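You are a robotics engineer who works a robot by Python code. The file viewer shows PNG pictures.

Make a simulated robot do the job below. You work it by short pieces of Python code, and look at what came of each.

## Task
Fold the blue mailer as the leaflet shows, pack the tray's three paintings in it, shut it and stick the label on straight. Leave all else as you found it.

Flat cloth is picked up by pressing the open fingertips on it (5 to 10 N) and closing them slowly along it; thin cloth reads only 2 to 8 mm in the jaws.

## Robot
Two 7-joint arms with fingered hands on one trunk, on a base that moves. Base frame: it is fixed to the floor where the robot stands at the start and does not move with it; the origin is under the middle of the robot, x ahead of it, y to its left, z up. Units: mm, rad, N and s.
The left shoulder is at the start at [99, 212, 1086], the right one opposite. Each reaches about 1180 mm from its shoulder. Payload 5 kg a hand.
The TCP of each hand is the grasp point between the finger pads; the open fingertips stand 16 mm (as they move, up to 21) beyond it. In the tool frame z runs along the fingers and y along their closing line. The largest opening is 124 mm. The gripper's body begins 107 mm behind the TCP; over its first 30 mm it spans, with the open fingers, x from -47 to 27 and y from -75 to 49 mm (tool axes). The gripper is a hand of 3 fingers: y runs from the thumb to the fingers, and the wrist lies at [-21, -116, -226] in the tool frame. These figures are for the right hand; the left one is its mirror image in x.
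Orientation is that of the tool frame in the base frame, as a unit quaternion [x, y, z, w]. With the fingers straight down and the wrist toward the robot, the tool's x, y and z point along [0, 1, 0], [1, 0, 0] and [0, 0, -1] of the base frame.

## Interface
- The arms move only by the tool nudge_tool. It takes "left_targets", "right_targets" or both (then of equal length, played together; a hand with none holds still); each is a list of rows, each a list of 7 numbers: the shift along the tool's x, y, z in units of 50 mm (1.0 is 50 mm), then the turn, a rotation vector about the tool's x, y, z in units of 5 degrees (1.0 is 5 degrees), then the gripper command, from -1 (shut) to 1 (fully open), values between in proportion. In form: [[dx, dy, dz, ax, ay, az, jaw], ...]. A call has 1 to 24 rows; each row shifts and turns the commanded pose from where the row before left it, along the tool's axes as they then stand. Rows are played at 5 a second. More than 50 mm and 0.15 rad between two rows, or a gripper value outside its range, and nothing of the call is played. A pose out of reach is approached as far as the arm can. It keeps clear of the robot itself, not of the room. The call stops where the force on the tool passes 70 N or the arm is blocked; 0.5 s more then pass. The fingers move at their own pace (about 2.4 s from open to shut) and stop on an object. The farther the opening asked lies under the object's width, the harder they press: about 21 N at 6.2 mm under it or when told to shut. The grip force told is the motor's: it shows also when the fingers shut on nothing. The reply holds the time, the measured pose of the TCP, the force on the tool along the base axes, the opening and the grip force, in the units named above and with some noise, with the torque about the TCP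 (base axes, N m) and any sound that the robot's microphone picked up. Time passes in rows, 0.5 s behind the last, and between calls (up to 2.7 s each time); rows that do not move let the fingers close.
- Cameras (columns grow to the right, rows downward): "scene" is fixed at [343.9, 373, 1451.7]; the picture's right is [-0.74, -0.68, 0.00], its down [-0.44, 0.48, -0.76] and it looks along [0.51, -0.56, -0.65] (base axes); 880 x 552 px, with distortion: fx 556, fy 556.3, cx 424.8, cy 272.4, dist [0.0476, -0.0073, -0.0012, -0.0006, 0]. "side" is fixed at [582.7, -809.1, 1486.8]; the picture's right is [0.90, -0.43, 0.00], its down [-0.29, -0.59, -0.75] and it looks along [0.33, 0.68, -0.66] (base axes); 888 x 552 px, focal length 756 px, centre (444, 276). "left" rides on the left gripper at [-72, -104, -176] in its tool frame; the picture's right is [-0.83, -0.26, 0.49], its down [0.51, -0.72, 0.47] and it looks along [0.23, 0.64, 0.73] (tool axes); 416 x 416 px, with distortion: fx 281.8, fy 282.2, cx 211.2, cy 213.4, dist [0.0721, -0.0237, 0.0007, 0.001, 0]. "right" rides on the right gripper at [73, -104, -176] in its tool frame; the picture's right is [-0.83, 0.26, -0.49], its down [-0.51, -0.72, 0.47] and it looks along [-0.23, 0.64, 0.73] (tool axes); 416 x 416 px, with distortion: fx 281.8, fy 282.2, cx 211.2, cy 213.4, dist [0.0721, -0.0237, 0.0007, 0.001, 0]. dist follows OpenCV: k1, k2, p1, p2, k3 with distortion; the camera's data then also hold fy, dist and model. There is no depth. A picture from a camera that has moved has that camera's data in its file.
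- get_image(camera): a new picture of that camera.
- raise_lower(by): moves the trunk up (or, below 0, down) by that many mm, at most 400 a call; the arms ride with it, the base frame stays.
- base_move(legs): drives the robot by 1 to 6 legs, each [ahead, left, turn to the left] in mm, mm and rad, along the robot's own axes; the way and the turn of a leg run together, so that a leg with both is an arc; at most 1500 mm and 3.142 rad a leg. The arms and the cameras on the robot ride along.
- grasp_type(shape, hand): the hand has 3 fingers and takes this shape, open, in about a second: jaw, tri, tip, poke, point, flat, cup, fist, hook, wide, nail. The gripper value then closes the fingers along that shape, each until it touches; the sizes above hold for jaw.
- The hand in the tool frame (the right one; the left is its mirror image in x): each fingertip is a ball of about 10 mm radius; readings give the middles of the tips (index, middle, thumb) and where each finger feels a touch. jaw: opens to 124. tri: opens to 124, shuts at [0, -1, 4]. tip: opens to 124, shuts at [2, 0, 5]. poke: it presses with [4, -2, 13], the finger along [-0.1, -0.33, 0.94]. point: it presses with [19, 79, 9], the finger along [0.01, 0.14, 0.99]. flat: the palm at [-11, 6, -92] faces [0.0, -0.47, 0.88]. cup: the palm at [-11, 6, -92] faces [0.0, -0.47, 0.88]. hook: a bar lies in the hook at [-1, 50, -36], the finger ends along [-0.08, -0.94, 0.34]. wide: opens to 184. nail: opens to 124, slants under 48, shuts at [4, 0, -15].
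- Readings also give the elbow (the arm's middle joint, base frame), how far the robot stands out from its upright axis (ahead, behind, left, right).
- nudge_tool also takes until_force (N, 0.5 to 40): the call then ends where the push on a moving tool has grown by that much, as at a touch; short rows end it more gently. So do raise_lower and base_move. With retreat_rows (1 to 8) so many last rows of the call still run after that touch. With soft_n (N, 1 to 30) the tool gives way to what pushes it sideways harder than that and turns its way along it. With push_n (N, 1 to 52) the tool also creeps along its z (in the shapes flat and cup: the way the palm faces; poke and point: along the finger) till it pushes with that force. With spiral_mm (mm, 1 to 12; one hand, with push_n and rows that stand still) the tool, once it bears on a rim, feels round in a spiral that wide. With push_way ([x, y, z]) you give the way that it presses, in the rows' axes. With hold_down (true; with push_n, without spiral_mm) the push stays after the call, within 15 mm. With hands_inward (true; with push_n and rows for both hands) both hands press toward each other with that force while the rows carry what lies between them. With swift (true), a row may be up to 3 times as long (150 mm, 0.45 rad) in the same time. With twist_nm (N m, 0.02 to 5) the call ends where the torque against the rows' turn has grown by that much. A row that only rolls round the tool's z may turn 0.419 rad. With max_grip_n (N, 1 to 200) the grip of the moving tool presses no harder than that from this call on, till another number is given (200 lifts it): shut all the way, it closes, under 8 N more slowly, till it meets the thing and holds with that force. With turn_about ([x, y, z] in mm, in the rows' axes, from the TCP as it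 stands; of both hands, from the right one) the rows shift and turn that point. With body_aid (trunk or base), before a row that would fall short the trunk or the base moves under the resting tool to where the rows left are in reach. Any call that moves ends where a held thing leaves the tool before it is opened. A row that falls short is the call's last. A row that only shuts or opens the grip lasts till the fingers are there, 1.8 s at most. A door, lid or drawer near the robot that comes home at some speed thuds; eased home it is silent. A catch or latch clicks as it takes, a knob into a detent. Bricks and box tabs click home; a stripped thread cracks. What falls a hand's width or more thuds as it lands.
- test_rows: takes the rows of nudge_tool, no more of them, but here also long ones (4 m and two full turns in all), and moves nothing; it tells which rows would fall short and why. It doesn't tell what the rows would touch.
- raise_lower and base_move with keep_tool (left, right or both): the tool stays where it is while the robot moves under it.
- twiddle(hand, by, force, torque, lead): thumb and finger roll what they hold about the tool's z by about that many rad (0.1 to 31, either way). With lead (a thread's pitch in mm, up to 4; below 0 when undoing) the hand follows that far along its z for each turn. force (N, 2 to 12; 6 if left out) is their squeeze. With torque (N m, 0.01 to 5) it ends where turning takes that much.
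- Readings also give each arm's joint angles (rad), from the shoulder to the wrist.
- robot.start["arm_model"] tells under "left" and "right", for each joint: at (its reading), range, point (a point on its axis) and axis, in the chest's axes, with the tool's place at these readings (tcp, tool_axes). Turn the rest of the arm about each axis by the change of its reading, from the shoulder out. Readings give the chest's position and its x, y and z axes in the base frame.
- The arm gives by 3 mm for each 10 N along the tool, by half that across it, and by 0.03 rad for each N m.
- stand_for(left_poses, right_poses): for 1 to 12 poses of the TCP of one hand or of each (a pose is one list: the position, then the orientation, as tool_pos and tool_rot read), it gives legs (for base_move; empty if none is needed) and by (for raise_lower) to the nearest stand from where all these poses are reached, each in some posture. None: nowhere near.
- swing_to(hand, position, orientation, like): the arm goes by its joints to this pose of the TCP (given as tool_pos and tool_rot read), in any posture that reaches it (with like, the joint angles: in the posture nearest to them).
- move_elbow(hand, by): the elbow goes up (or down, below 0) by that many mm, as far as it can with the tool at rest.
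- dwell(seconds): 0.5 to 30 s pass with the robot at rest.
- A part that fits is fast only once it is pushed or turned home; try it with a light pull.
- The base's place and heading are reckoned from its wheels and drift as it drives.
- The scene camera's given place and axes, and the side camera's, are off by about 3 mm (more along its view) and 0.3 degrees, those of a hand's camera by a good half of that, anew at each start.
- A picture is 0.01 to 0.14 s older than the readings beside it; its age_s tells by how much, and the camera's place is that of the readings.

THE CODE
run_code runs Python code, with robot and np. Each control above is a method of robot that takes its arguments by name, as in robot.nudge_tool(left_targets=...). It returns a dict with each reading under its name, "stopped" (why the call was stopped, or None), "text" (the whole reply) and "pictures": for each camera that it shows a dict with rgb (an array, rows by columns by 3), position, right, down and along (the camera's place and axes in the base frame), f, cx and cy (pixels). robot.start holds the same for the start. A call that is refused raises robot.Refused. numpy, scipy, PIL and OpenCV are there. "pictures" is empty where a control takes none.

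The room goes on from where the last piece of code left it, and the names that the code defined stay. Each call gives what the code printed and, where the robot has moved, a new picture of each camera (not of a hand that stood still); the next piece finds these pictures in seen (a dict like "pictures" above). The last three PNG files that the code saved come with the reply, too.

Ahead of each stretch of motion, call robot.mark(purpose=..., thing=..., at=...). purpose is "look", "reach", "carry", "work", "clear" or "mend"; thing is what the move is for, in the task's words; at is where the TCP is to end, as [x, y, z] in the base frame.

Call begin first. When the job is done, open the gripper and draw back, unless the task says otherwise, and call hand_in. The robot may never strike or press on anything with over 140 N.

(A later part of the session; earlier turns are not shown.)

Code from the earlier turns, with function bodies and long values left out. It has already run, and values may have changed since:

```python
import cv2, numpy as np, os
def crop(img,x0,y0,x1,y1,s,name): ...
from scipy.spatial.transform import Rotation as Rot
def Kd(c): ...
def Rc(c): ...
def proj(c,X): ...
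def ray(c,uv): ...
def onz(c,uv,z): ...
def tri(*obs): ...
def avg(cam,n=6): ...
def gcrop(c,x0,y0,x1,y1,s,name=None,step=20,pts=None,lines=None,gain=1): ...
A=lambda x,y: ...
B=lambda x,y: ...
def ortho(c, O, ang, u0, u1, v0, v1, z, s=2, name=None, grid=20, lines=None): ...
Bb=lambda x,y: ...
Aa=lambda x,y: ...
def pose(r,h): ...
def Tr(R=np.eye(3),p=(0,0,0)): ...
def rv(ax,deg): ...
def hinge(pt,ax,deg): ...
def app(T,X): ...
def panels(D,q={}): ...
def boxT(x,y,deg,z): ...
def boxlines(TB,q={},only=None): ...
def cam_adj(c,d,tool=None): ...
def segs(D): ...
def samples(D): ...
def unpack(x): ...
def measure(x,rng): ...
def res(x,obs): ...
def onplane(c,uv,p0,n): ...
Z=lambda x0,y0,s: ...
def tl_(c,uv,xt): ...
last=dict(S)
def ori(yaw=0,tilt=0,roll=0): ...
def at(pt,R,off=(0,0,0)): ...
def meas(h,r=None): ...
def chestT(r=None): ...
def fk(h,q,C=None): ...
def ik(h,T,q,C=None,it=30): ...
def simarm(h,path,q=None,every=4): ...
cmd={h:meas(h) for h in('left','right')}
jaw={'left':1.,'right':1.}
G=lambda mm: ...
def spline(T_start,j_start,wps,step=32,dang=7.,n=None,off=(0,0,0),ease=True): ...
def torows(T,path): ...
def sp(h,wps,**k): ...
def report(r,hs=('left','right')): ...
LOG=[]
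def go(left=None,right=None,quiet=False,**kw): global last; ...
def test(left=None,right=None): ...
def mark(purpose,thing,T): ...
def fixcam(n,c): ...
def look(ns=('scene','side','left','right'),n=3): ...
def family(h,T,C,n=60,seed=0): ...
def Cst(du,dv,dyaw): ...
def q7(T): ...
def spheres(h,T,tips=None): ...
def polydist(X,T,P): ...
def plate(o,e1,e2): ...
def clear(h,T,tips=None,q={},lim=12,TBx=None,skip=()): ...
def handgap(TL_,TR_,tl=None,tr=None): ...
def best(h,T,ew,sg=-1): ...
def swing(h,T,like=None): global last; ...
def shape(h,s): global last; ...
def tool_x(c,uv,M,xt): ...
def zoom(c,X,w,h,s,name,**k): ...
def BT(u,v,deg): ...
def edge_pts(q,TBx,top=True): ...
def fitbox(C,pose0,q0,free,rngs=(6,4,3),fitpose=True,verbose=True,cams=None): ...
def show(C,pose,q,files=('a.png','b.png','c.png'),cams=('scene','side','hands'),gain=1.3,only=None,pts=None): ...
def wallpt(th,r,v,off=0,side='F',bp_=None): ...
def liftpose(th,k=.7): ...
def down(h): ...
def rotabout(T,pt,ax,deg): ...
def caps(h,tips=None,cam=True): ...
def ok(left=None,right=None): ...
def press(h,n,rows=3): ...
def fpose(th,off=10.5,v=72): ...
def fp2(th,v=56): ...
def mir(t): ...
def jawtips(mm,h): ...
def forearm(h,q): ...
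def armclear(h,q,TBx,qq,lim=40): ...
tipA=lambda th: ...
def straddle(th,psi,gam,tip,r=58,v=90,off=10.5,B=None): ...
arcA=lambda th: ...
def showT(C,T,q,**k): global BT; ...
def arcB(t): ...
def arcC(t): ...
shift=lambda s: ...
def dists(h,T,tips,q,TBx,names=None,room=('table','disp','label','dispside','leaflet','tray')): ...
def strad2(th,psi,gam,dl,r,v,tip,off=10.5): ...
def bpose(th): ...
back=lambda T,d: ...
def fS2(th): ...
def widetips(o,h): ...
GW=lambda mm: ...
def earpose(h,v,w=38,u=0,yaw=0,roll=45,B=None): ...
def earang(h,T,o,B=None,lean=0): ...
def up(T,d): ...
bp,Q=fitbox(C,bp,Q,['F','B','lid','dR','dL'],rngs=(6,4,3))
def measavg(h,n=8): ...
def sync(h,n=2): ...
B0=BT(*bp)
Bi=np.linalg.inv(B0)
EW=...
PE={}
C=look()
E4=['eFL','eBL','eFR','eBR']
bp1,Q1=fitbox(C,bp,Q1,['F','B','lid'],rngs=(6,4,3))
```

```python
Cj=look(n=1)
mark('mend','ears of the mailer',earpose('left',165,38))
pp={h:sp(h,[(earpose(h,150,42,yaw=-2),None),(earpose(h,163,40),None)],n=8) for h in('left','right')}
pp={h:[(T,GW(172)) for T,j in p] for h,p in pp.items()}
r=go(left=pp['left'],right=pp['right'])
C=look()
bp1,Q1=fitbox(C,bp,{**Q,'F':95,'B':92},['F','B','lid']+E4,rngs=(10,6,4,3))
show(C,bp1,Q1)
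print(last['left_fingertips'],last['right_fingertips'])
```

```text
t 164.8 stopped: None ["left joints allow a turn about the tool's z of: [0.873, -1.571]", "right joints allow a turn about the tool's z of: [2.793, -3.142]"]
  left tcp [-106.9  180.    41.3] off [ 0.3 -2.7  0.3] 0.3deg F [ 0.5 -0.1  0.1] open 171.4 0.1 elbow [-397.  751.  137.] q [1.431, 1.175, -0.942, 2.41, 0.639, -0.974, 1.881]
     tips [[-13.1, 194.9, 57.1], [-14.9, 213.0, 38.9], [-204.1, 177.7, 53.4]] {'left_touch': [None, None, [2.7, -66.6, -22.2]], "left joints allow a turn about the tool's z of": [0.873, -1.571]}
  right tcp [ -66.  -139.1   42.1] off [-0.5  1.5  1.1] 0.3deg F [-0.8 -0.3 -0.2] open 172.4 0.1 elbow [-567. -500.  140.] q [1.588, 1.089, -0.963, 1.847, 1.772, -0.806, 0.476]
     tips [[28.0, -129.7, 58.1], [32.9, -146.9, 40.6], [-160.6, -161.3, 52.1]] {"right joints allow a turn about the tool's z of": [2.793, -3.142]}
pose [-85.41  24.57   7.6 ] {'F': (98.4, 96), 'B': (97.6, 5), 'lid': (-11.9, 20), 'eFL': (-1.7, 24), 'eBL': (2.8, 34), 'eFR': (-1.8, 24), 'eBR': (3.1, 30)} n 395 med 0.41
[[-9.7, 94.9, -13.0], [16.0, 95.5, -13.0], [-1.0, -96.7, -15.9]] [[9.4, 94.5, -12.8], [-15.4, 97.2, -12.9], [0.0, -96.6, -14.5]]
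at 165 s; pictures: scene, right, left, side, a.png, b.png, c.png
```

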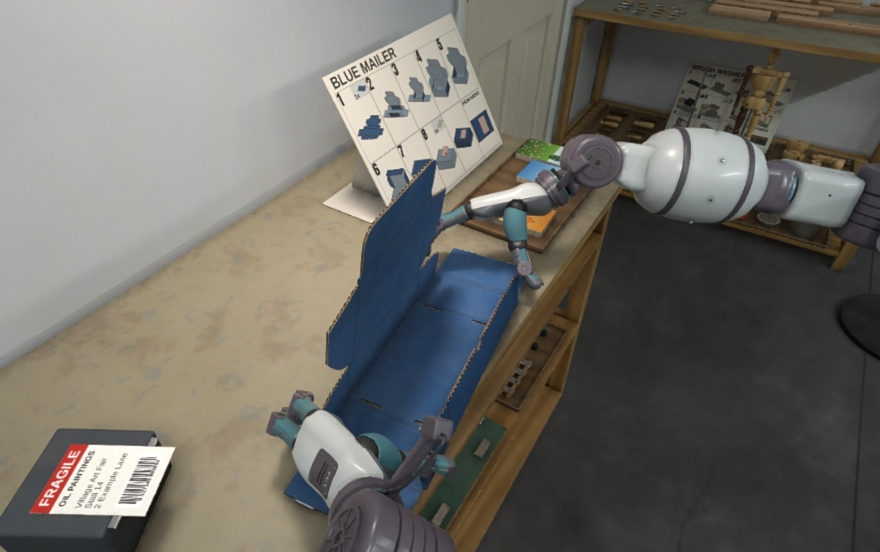

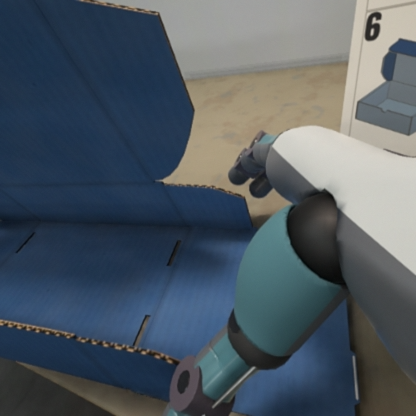

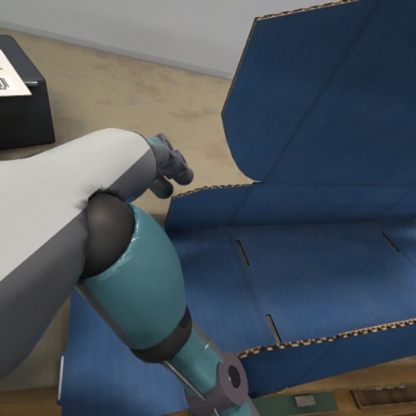

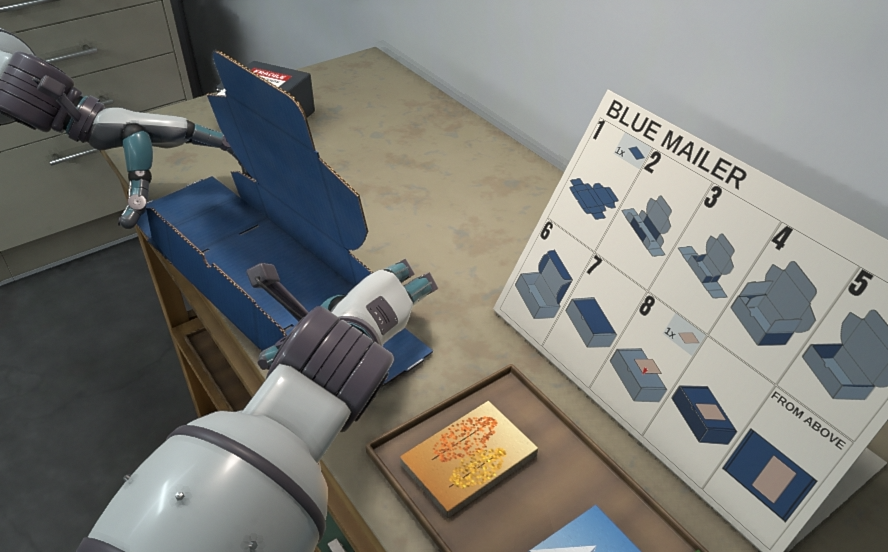

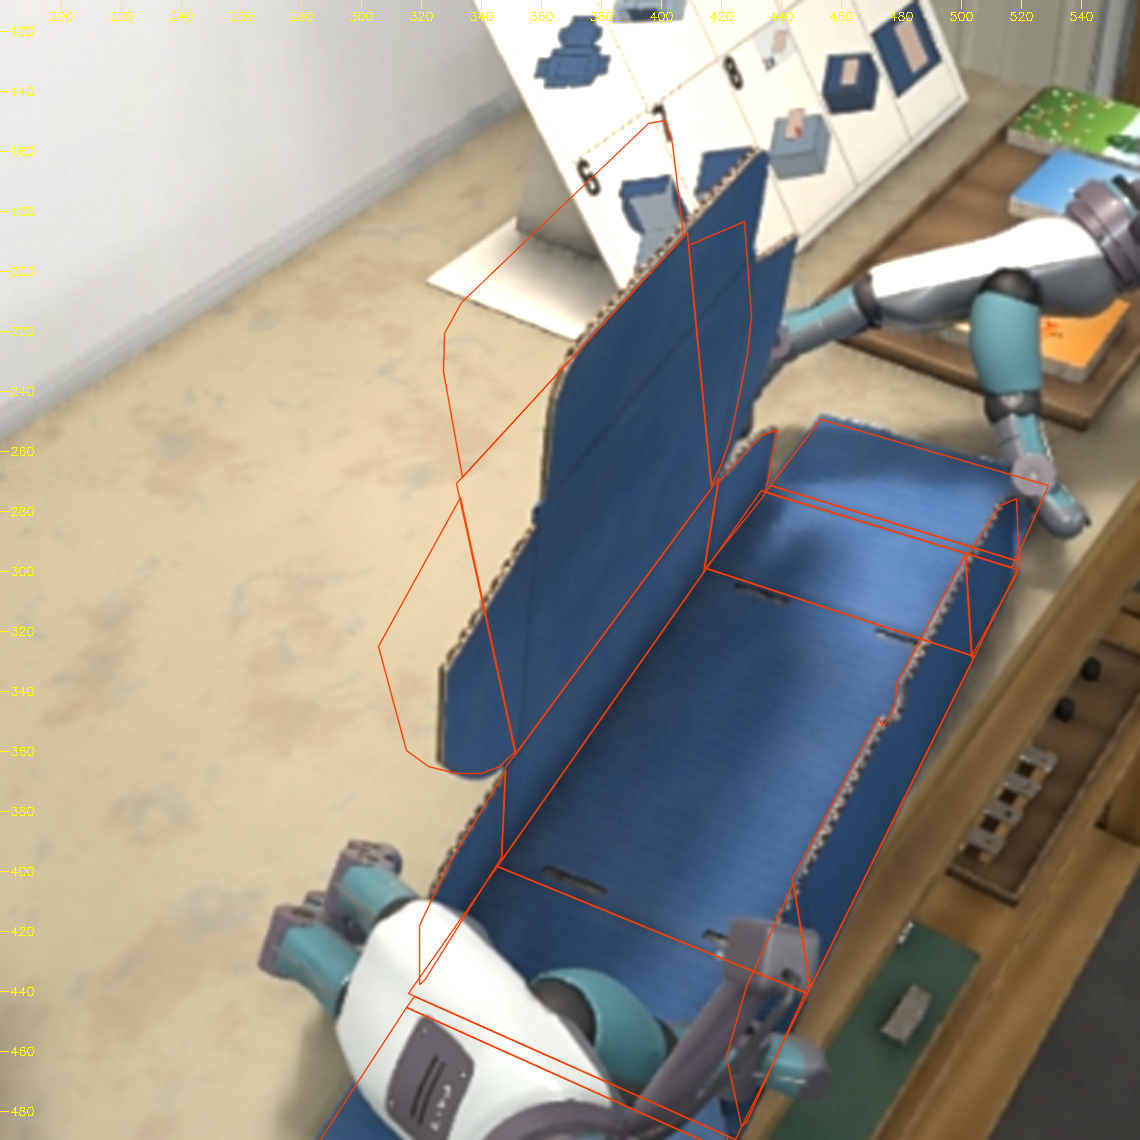

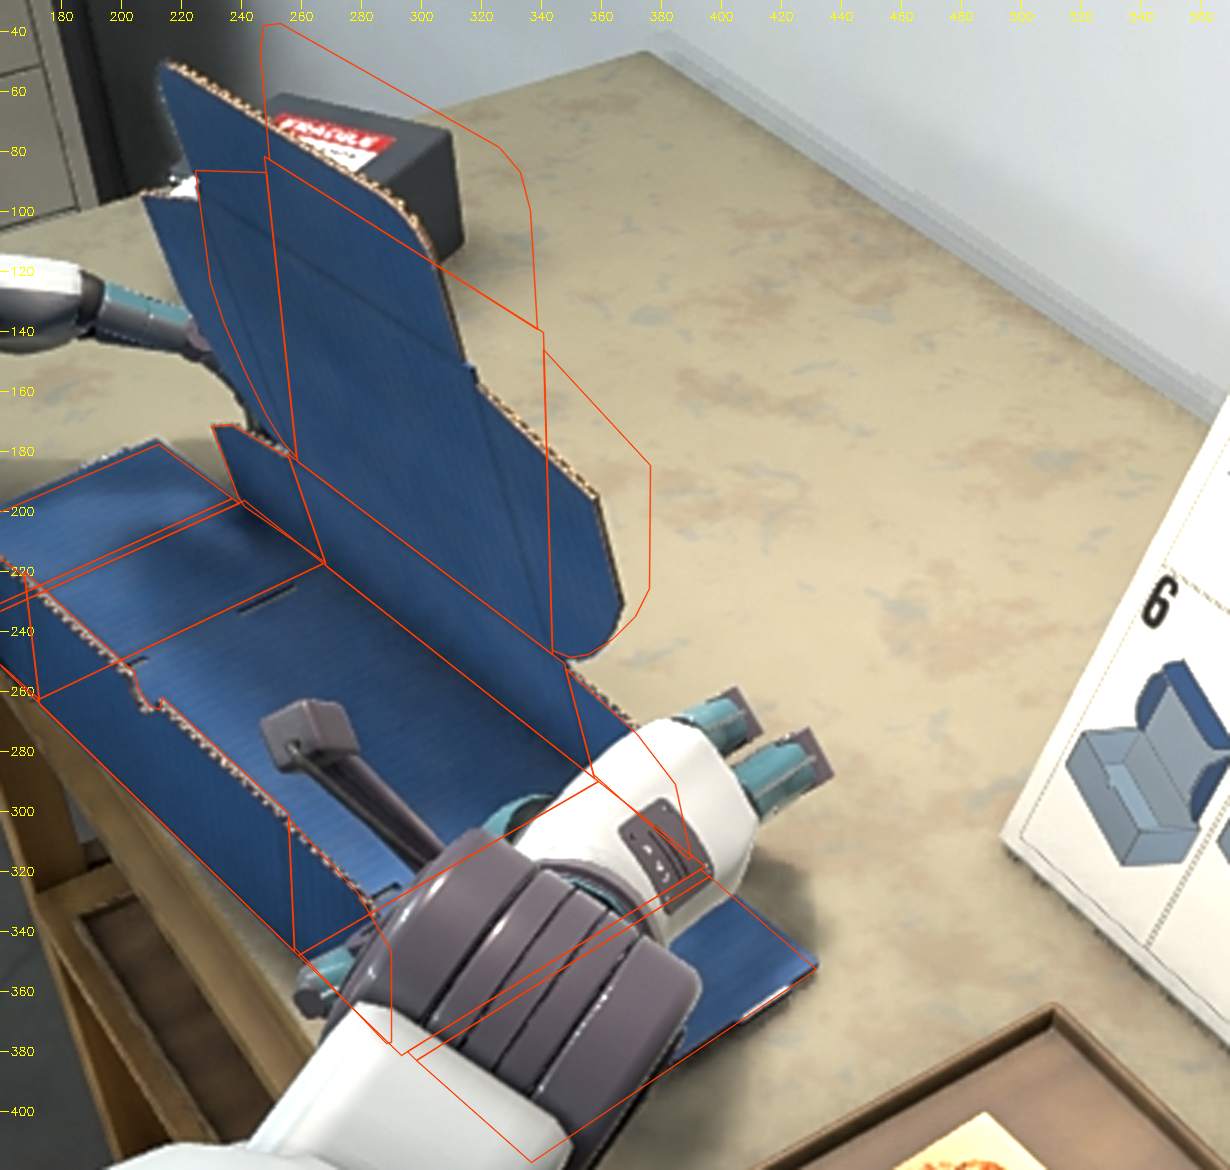

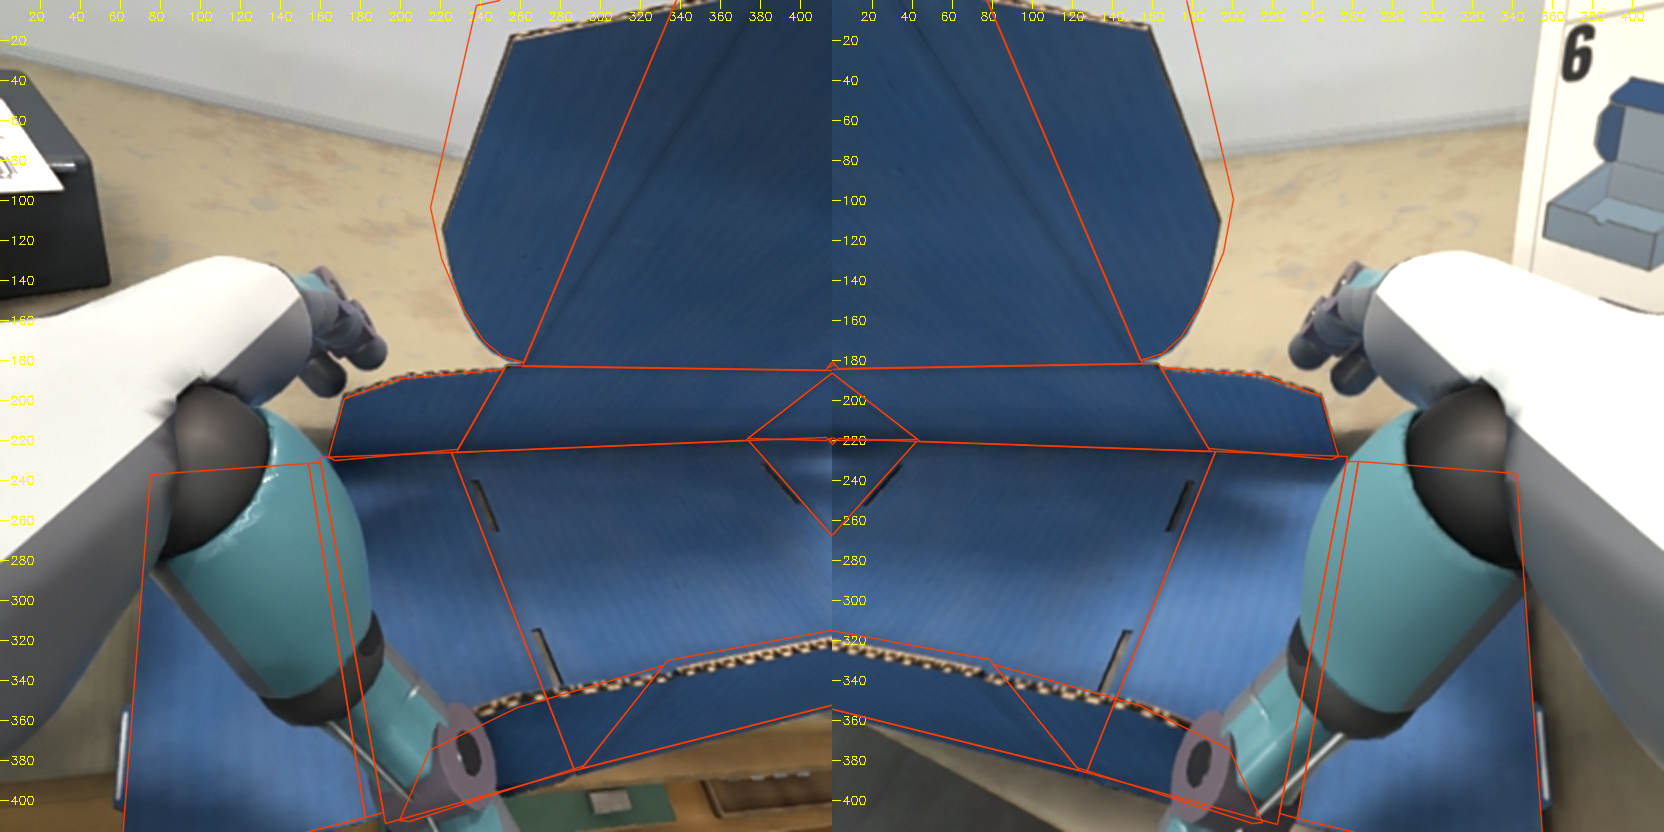

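```python
bp1,Q1=fitbox(C,bp1,{**Q,'F':96,'B':98,'lid':1,'eFL':1,'eBL':2,'eFR':1,'eBR':2},['F','B','lid','dR','dL']+E4,rngs=(5,4,3))
bpj,Qj=fitbox(Cj,bp1,{**Q,'F':128,'B':124,'lid':1,'eFL':4,'eBL':4,'eFR':4,'eBR':4},['F','B','lid']+E4,rngs=(8,5,4,3))
show(Cj,bpj,Qj,files=('a.png','b.png'),cams=('scene','hands'))
show(C,bp1,Q1,files=('c.png',),cams=('side',))
print([ (r.get('time'),r['left_grip_width'],r['right_grip_width']) for r in LOG[-3:]])
```

```text
pose [-85.36  24.39   7.61] {'F': (98.3, 96), 'B': (97.5, 5), 'lid': (1.7, 7), 'dR': (-1.5, 60), 'dL': (0.3, 64), 'eFL': (-1.7, 25), 'eBL': (2.9, 34), 'eFR': (-2.0, 25), 'eBR': (3.4, 30)} n 549 med 0.43
pose [-84.03  23.77   7.76] {'F': (121.7, 97), 'B': (120.2, 76), 'lid': (8.0, 55), 'eFL': (-5.5, 24), 'eBL': (3.8, 18), 'eFR': (-177.7, 33), 'eBR': (16.5, 13)} n 592 med 0.61
[(156.7, 182.8, 183.7), (162.7, 105.5, 97.8), (164.8, 171.4, 172.4)]
at 165 s; pictures: a.png, b.png, c.png
```

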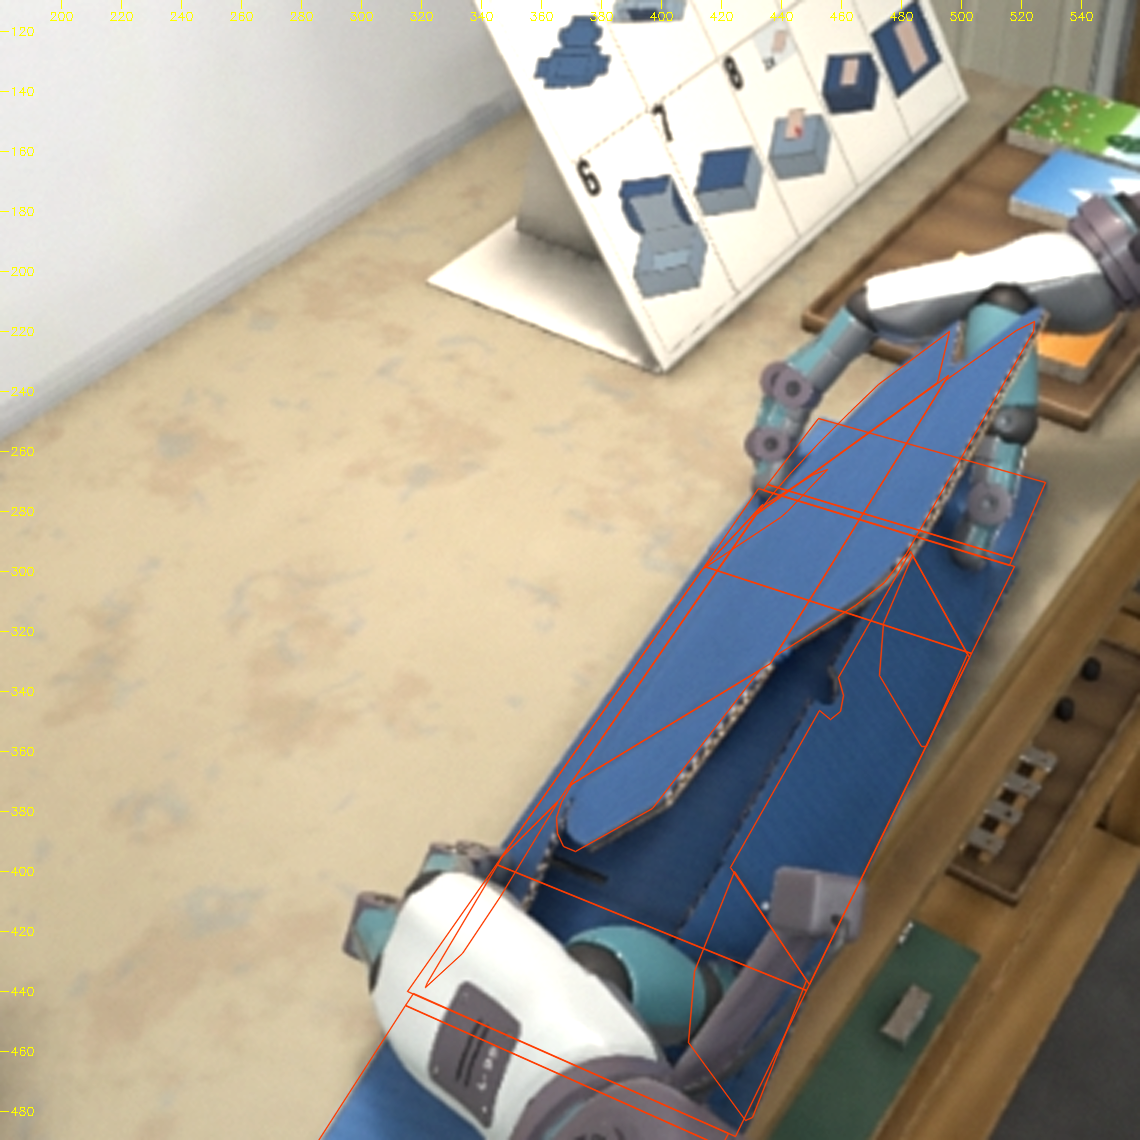

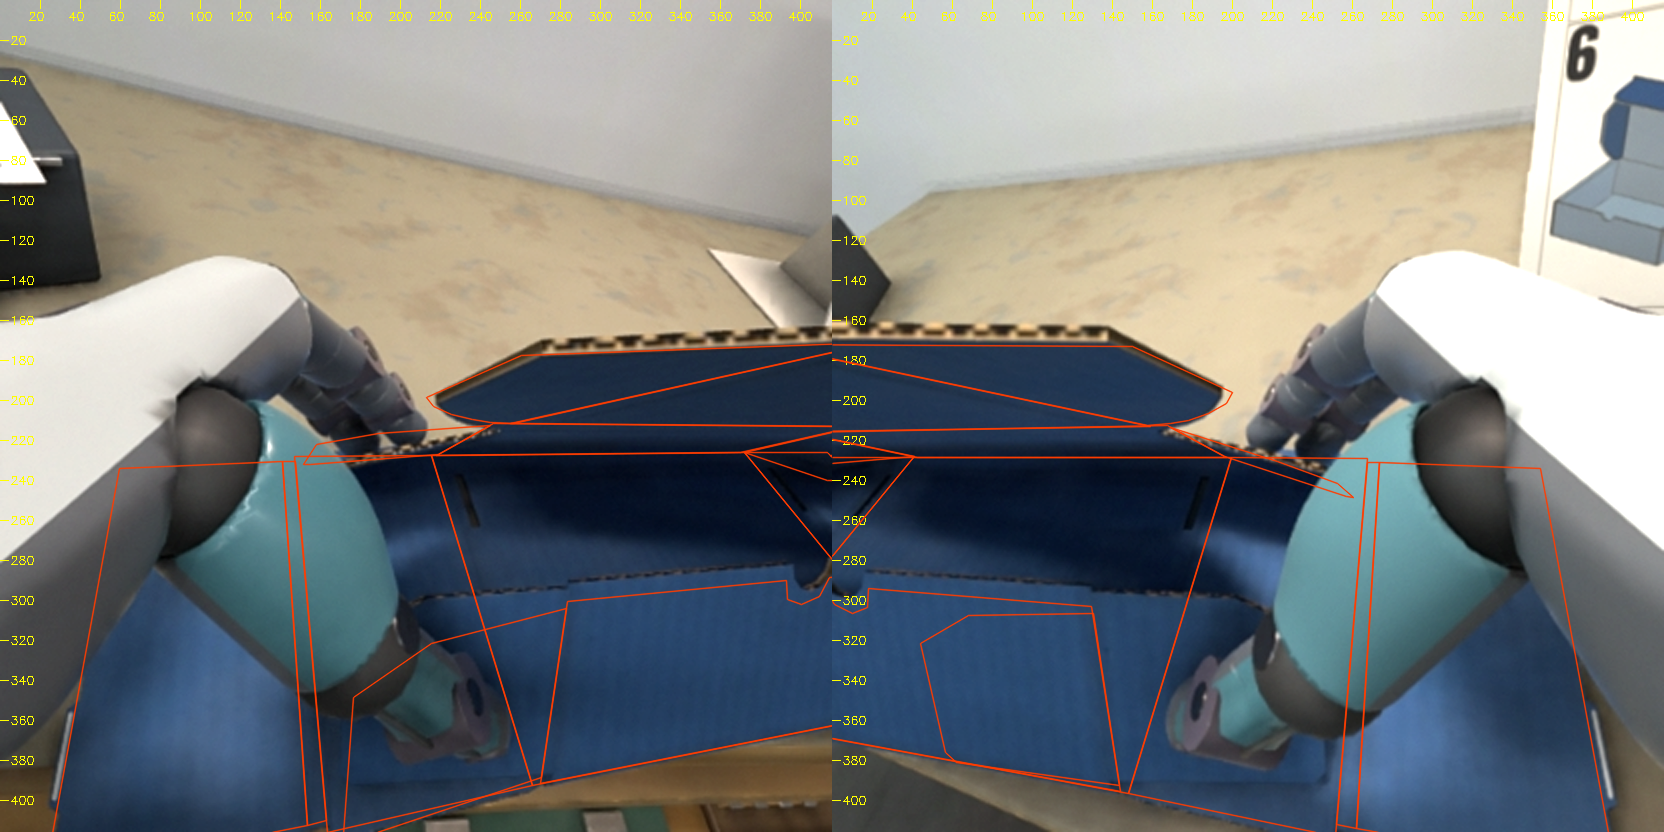

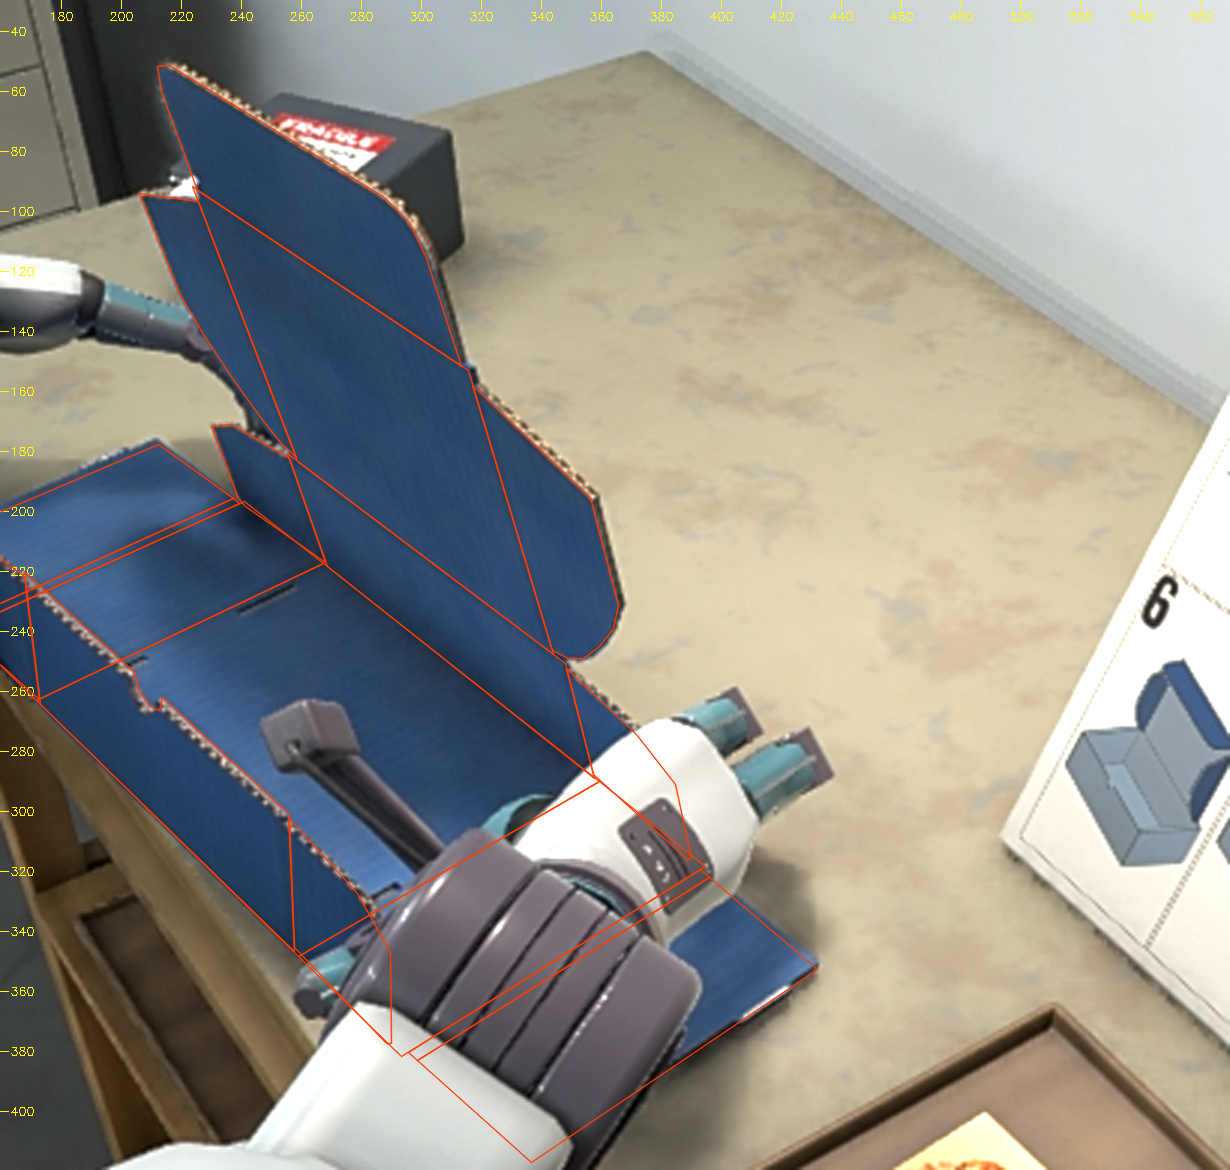

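```python
bp,Q=bp1,{'F':97.,'B':97.5,'lid':1.7,'dR':-1.5}
B0=BT(*bp);Bi=np.linalg.inv(B0)
W=[(earpose('left',188,52),GW(172)),(earpose('left',203,62),GW(120))]
pL=sp('left',W,n=5)
pL=[(T,j) for (T,_),j in zip(pL,[GW(172),GW(160),GW(70),GW(70),GW(70)])]
p2=spline(pL[-1][0],GW(70),[(earpose('left',196,60,-2),None),(earpose('left',150,48,-3,roll=48),None),(earpose('left',100,42,-3,roll=48),None)],n=12)
p2=[(T,GW(72) if i<8 else GW(108)) for i,(T,j) in enumerate(p2)]
pL=pL+p2
o=172.
for i,(T,j) in enumerate(pL):
    o+=np.clip((j+1)*92-o,-11,11)
    print(i,app(Bi,T[:3,3]).round(),round(o),clear('left',T,widetips(o,'left'),Q,TBx=B0,lim=10))
for o in (105,110,115): print(o,clear('left',pL[-1][0],widetips(o,'left'),{'F':88,'B':88,'lid':0},TBx=B0,lim=10))
```

```text
0 [ -0. 178.  48.] 172 {}
1 [  0. 194.  56.] 161 {}
2 [  0. 200.  60.] 150 {}
3 [  0. 203.  62.] 139 {}
4 [  0. 203.  62.] 128 {}
5 [ -1. 198.  61.] 117 {'eFL': ('t3', 7.0), 'eBL': ('i3', 5.5)}
6 [ -3. 189.  58.] 106 {'eFL': ('t3', -1.7), 'eBL': ('i3', 1.9)}
7 [ -3. 179.  55.] 95 {'eFL': ('t3', -3.3), 'eBL': ('i3', 3.6)}
8 [ -3. 170.  52.] 84 {'eFL': ('t3', 2.2), 'eBL': ('m2', 5.8)}
9 [ -3. 160.  50.] 73 {'eFL': ('t3', 7.1), 'eBL': ('m2', 3.4)}
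10 [ -3. 150.  48.] 72 {'eFL': ('t2', 6.4), 'eBL': ('m2', -0.4)}
11 [ -3. 141.  46.] 72 {'eFL': ('t2', 4.8), 'eBL': ('m2', -3.1)}
12 [ -3. 131.  45.] 72 {'eFL': ('t2', 3.2), 'eBL': ('m2', -5.8)}
13 [ -3. 121.  44.] 83 {'F': ('t3', 8.5), 'eFL': ('t2', -0.3), 'eBL': ('m2', -10.9), 'dL': ('i1', 8.3)}
14 [ -3. 111.  43.] 94 {'F': ('t3', -1.0), 'B': ('i3', 4.0), 'eFL': ('t2', -3.3), 'eBL': ('m2', -11.9), 'dL': ('i1', 2.1)}
15 [ -3. 103.  42.] 105 {'F': ('t3', -6.8), 'B': ('i2', -3.1), 'lid': ('i2', 5.0), 'eFL': ('t3', -6.1), 'eBL': ('m2', -12.8), 'dL': ('i1', -2.4)}
16 [ -3. 100.  42.] 108 {'F': ('t3', -8.2), 'B': ('i2', -4.9), 'lid': ('i2', 2.5), 'eFL': ('t2', -6.8), 'eBL': ('m2', -12.6), 'dL': ('i1', -4.0)}
105 {'F': ('t3', -0.4), 'B': ('m3', 6.0), 'eFL': ('t3', 1.3), 'eBL': ('m1', -7.2), 'dL': ('i2', 8.8)}
110 {'F': ('t3', -2.9), 'B': ('m3', 4.0), 'lid': ('i2', 9.8), 'eFL': ('t3', -1.0), 'eBL': ('m1', -7.9), 'dL': ('i2', 8.3)}
115 {'F': ('t3', -5.4), 'B': ('m3', 1.7), 'lid': ('i2', 8.4), 'eFL': ('t3', -3.2), 'eBL': ('m1', -8.4), 'dL': ('i2', 7.6)}
at 165 s; pictures: none, as the robot has not moved
```

```python
TSp=earpose('left',58,54,-7,roll=40)
for o in (80,90,100,108): print(o,clear('left',TSp,widetips(o,'left'),{'F':88,'B':86,'lid':-1},TBx=B0,lim=10))
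W=[(earpose('left',192,70,-3),None),(earpose('left',186,84,-10),None),(earpose('left',140,74,-16),None),(earpose('left',95,60,-14,roll=42),None),(TSp,None)]
pL=sp('left',W,n=20)
js=[GW(172)]+[GW(60)]*14+[GW(100)]*5
pL=[(T,j) for (T,_),j in zip(pL,js)]
o=172.
for i,(T,j) in enumerate(pL):
    o+=np.clip((j+1)*92-o,-10.5,10.5)
    print(i,app(Bi,T[:3,3]).round(),round(o),clear('left',T,widetips(o,'left'),Q,TBx=B0,lim=8))
```

```text
80 {'F': ('t2', 8.3), 'B': ('m1', 6.8), 'lid': ('m1', 5.2), 'eBL': ('m1', 8.6), 'dL': ('m1', 4.7)}
90 {'F': ('t3', 3.5), 'B': ('m2', 5.0), 'lid': ('m1', 3.6), 'eBL': ('m2', 7.2), 'dL': ('m1', 2.8)}
100 {'F': ('t3', -1.5), 'B': ('m2', 3.3), 'lid': ('m1', 2.3), 'eBL': ('m2', 5.8), 'dL': ('m1', 1.2)}
108 {'F': ('t3', -5.5), 'B': ('m2', 1.8), 'lid': ('m2', 1.0), 'eBL': ('m2', 4.7), 'dL': ('m1', 0.1)}
0 [  0. 167.  43.] 172 {}
1 [  1. 179.  50.] 162 {}
2 [  0. 187.  57.] 151 {'eFL': ('t3', 7.8)}
3 [ -1. 191.  64.] 140 {}
4 [ -4. 192.  72.] 130 {}
5 [ -9. 188.  83.] 120 {}
6 [-11. 182.  84.] 109 {}
7 [-12. 172.  82.] 98 {}
8 [-13. 161.  79.] 88 {'eFL': ('t3', 1.2)}
9 [-15. 150.  77.] 78 {'eFL': ('t3', -1.8)}
10 [-16. 139.  74.] 67 {'eFL': ('t3', -1.9)}
11 [-17. 129.  71.] 60 {'eFL': ('t3', -0.8)}
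12 [-16. 119.  67.] 60 {'F': ('t3', 4.0), 'eFL': ('t3', -0.8)}
13 [-16. 109.  64.] 60 {'F': ('t3', 0.6), 'eFL': ('t3', -0.6)}
14 [-14.  99.  61.] 60 {'F': ('t3', -0.3), 'eFL': ('t3', -0.0), 'dL': ('m1', 5.2)}
15 [-13.  89.  59.] 70 {'F': ('t2', -3.8), 'eFL': ('t2', -1.8), 'eBL': ('m2', 6.0), 'dL': ('m1', -1.6)}
16 [-12.  79.  57.] 81 {'F': ('t2', -6.4), 'B': ('m2', 2.5), 'lid': ('i1', 2.3), 'eFL': ('t2', -0.2), 'eBL': ('m2', 1.0), 'dL': ('m1', -7.9)}
17 [-10.  69.  55.] 92 {'F': ('t2', -8.4), 'B': ('m2', -5.3), 'lid': ('m2', -3.1), 'eFL': ('t2', 5.5), 'eBL': ('m2', -3.7), 'dL': ('m1', -12.0)}
18 [-8. 62. 54.] 100 {'F': ('t3', -10.6), 'B': ('m2', -9.2), 'lid': ('m2', -10.1), 'eBL': ('m2', -3.2), 'dL': ('m2', -12.6)}
19 [-7. 58. 54.] 100 {'F': ('t3', -9.7), 'B': ('m2', -10.1), 'lid': ('m2', -11.5), 'eBL': ('m2', -0.9), 'dL': ('m1', -12.7)}
at 165 s; pictures: none, as the robot has not moved
```

```python
W=[(earpose('left',190,70,-3),None),(earpose('left',183,90,-8),None),(earpose('left',140,86,-10),None),(earpose('left',92,68,-9,roll=42),None),(TSp,None)]
pL=sp('left',W,n=20)
js=[GW(172)]+[GW(62)]*14+[GW(102)]*5
pL=[(T,j) for (T,_),j in zip(pL,js)];pL+=[pL[-1]]
o=172.
for i,(T,j) in enumerate(pL):
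    o+=np.clip((j+1)*92-o,-10.5,10.5);c=clear('left',T,widetips(o,'left'),Q,TBx=B0,lim=5)
    if c: print(i,app(Bi,T[:3,3]).round(),round(o),c)
TR1=earpose('right',156,29)
pR=[(cmd['right'],jaw['right'])]*15+sp('right',[(TR1,GW(176))],n=6)
print(clear('right',TR1,widetips(176,'right'),{'F':86,'B':85},TBx=B0,lim=15),clear('right',earpose('right',156,29),widetips(90,'right'),{'F':86,'B':85,'eFR':40,'eBR':45},TBx=B0,lim=15))
mark('reach','front and back walls of the mailer',TSp)
r=go(left=pL,right=pR)
C=look()
bp1,Q1=fitbox(C,bp,{**Q,'F':88,'B':86,'lid':-1},['F','B','lid','dR','dL'],rngs=(8,5,4,3))
show(C,bp1,Q1)
```

```text
9 [-10. 148.  87.] 78 {'dL': ('i2', 4.9)}
10 [-10. 137.  86.] 67 {'dL': ('i1', -0.1)}
11 [-10. 127.  83.] 62 {'dL': ('i1', -0.5)}
12 [-10. 117.  79.] 62 {'dL': ('i1', -0.1)}
13 [-10. 108.  75.] 62 {'F': ('t3', 4.7), 'dL': ('m1', 0.1)}
14 [-9. 98. 70.] 62 {'F': ('t3', 4.7), 'dL': ('m1', -4.7)}
15 [-9. 88. 66.] 72 {'F': ('t3', 0.0), 'lid': ('i2', 4.2), 'dL': ('m1', -9.8)}
16 [-8. 78. 63.] 83 {'F': ('t3', -3.9), 'B': ('m2', -1.2), 'lid': ('i1', -2.2), 'eFL': ('t2', 5.0), 'eBL': ('m2', -0.3), 'dL': ('m1', -12.7)}
17 [-8. 69. 59.] 94 {'F': ('t3', -7.7), 'B': ('m2', -6.6), 'lid': ('m2', -5.7), 'eBL': ('m2', -4.1), 'dL': ('m2', -12.5)}
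18 [-7. 61. 55.] 102 {'F': ('t3', -11.1), 'B': ('m2', -9.2), 'lid': ('m2', -11.4), 'eBL': ('m2', -2.8), 'dL': ('m1', -12.4)}
19 [-7. 58. 54.] 102 {'F': ('t3', -10.7), 'B': ('m2', -10.4), 'lid': ('m2', -11.4), 'eBL': ('m2', -0.9), 'dL': ('m1', -12.4)}
20 [-7. 58. 54.] 102 {'F': ('t3', -10.7), 'B': ('m2', -10.4), 'lid': ('m2', -11.4), 'eBL': ('m2', -0.9), 'dL': ('m1', -12.4)}
{'eFR': ('t2', -7.9), 'eBR': ('i2', -10.8)} {'eFR': ('t3', 0.2), 'eBR': ('i3', 0.3), 'oR': ('m3', 2.7), 'sR': ('m3', 10.4), 'iR': ('m3', 14.6), 'table': ('m3', 4.7)}
t 169.6 stopped: None ["left joints allow a turn about the tool's z of: [1.222, -1.396]", "right joints allow a turn about the tool's z of: [2.793, -3.142]"]
  left tcp [-101.5   79.2   55.2] off [-1.5 -1.8  0.2] 0.6deg F [0.6 0.3 0.8] open 101.5 0.0 elbow [-295.  646.   92.] q [1.597, 0.864, -1.033, 2.351, 0.611, -1.299, 1.885]
     tips [[-41.5, 78.5, 55.6], [-42.4, 96.6, 41.0], [-162.5, 68.8, 53.1]] {"left joints allow a turn about the tool's z of": [1.222, -1.396]}
  right tcp [ -64.3 -129.1   29.2] off [ 0.4  1.2 -0.8] 0.5deg F [ 0.2  0.9 -1.6] open 176.8 0.0 elbow [-560. -497.  134.] q [1.581, 1.073, -0.972, 1.852, 1.745, -0.792, 0.494]
     tips [[32.5, -120.9, 46.6], [35.7, -138.2, 28.5], [-159.7, -153.0, 41.4]] {'right_touch': [None, None, [-1.2, -58.8, -33.5]], "right joints allow a turn about the tool's z of": [2.793, -3.142]}
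pose [-68.76  22.42   4.42] {'F': (72.7, 39), 'B': (93.5, 4), 'lid': (0.2, 5), 'dR': (-2.2, 62), 'dL': (-0.8, 57)} n 459 med 0.36
at 170 s; pictures: scene, right, left, side, a.png, b.png, c.png
```

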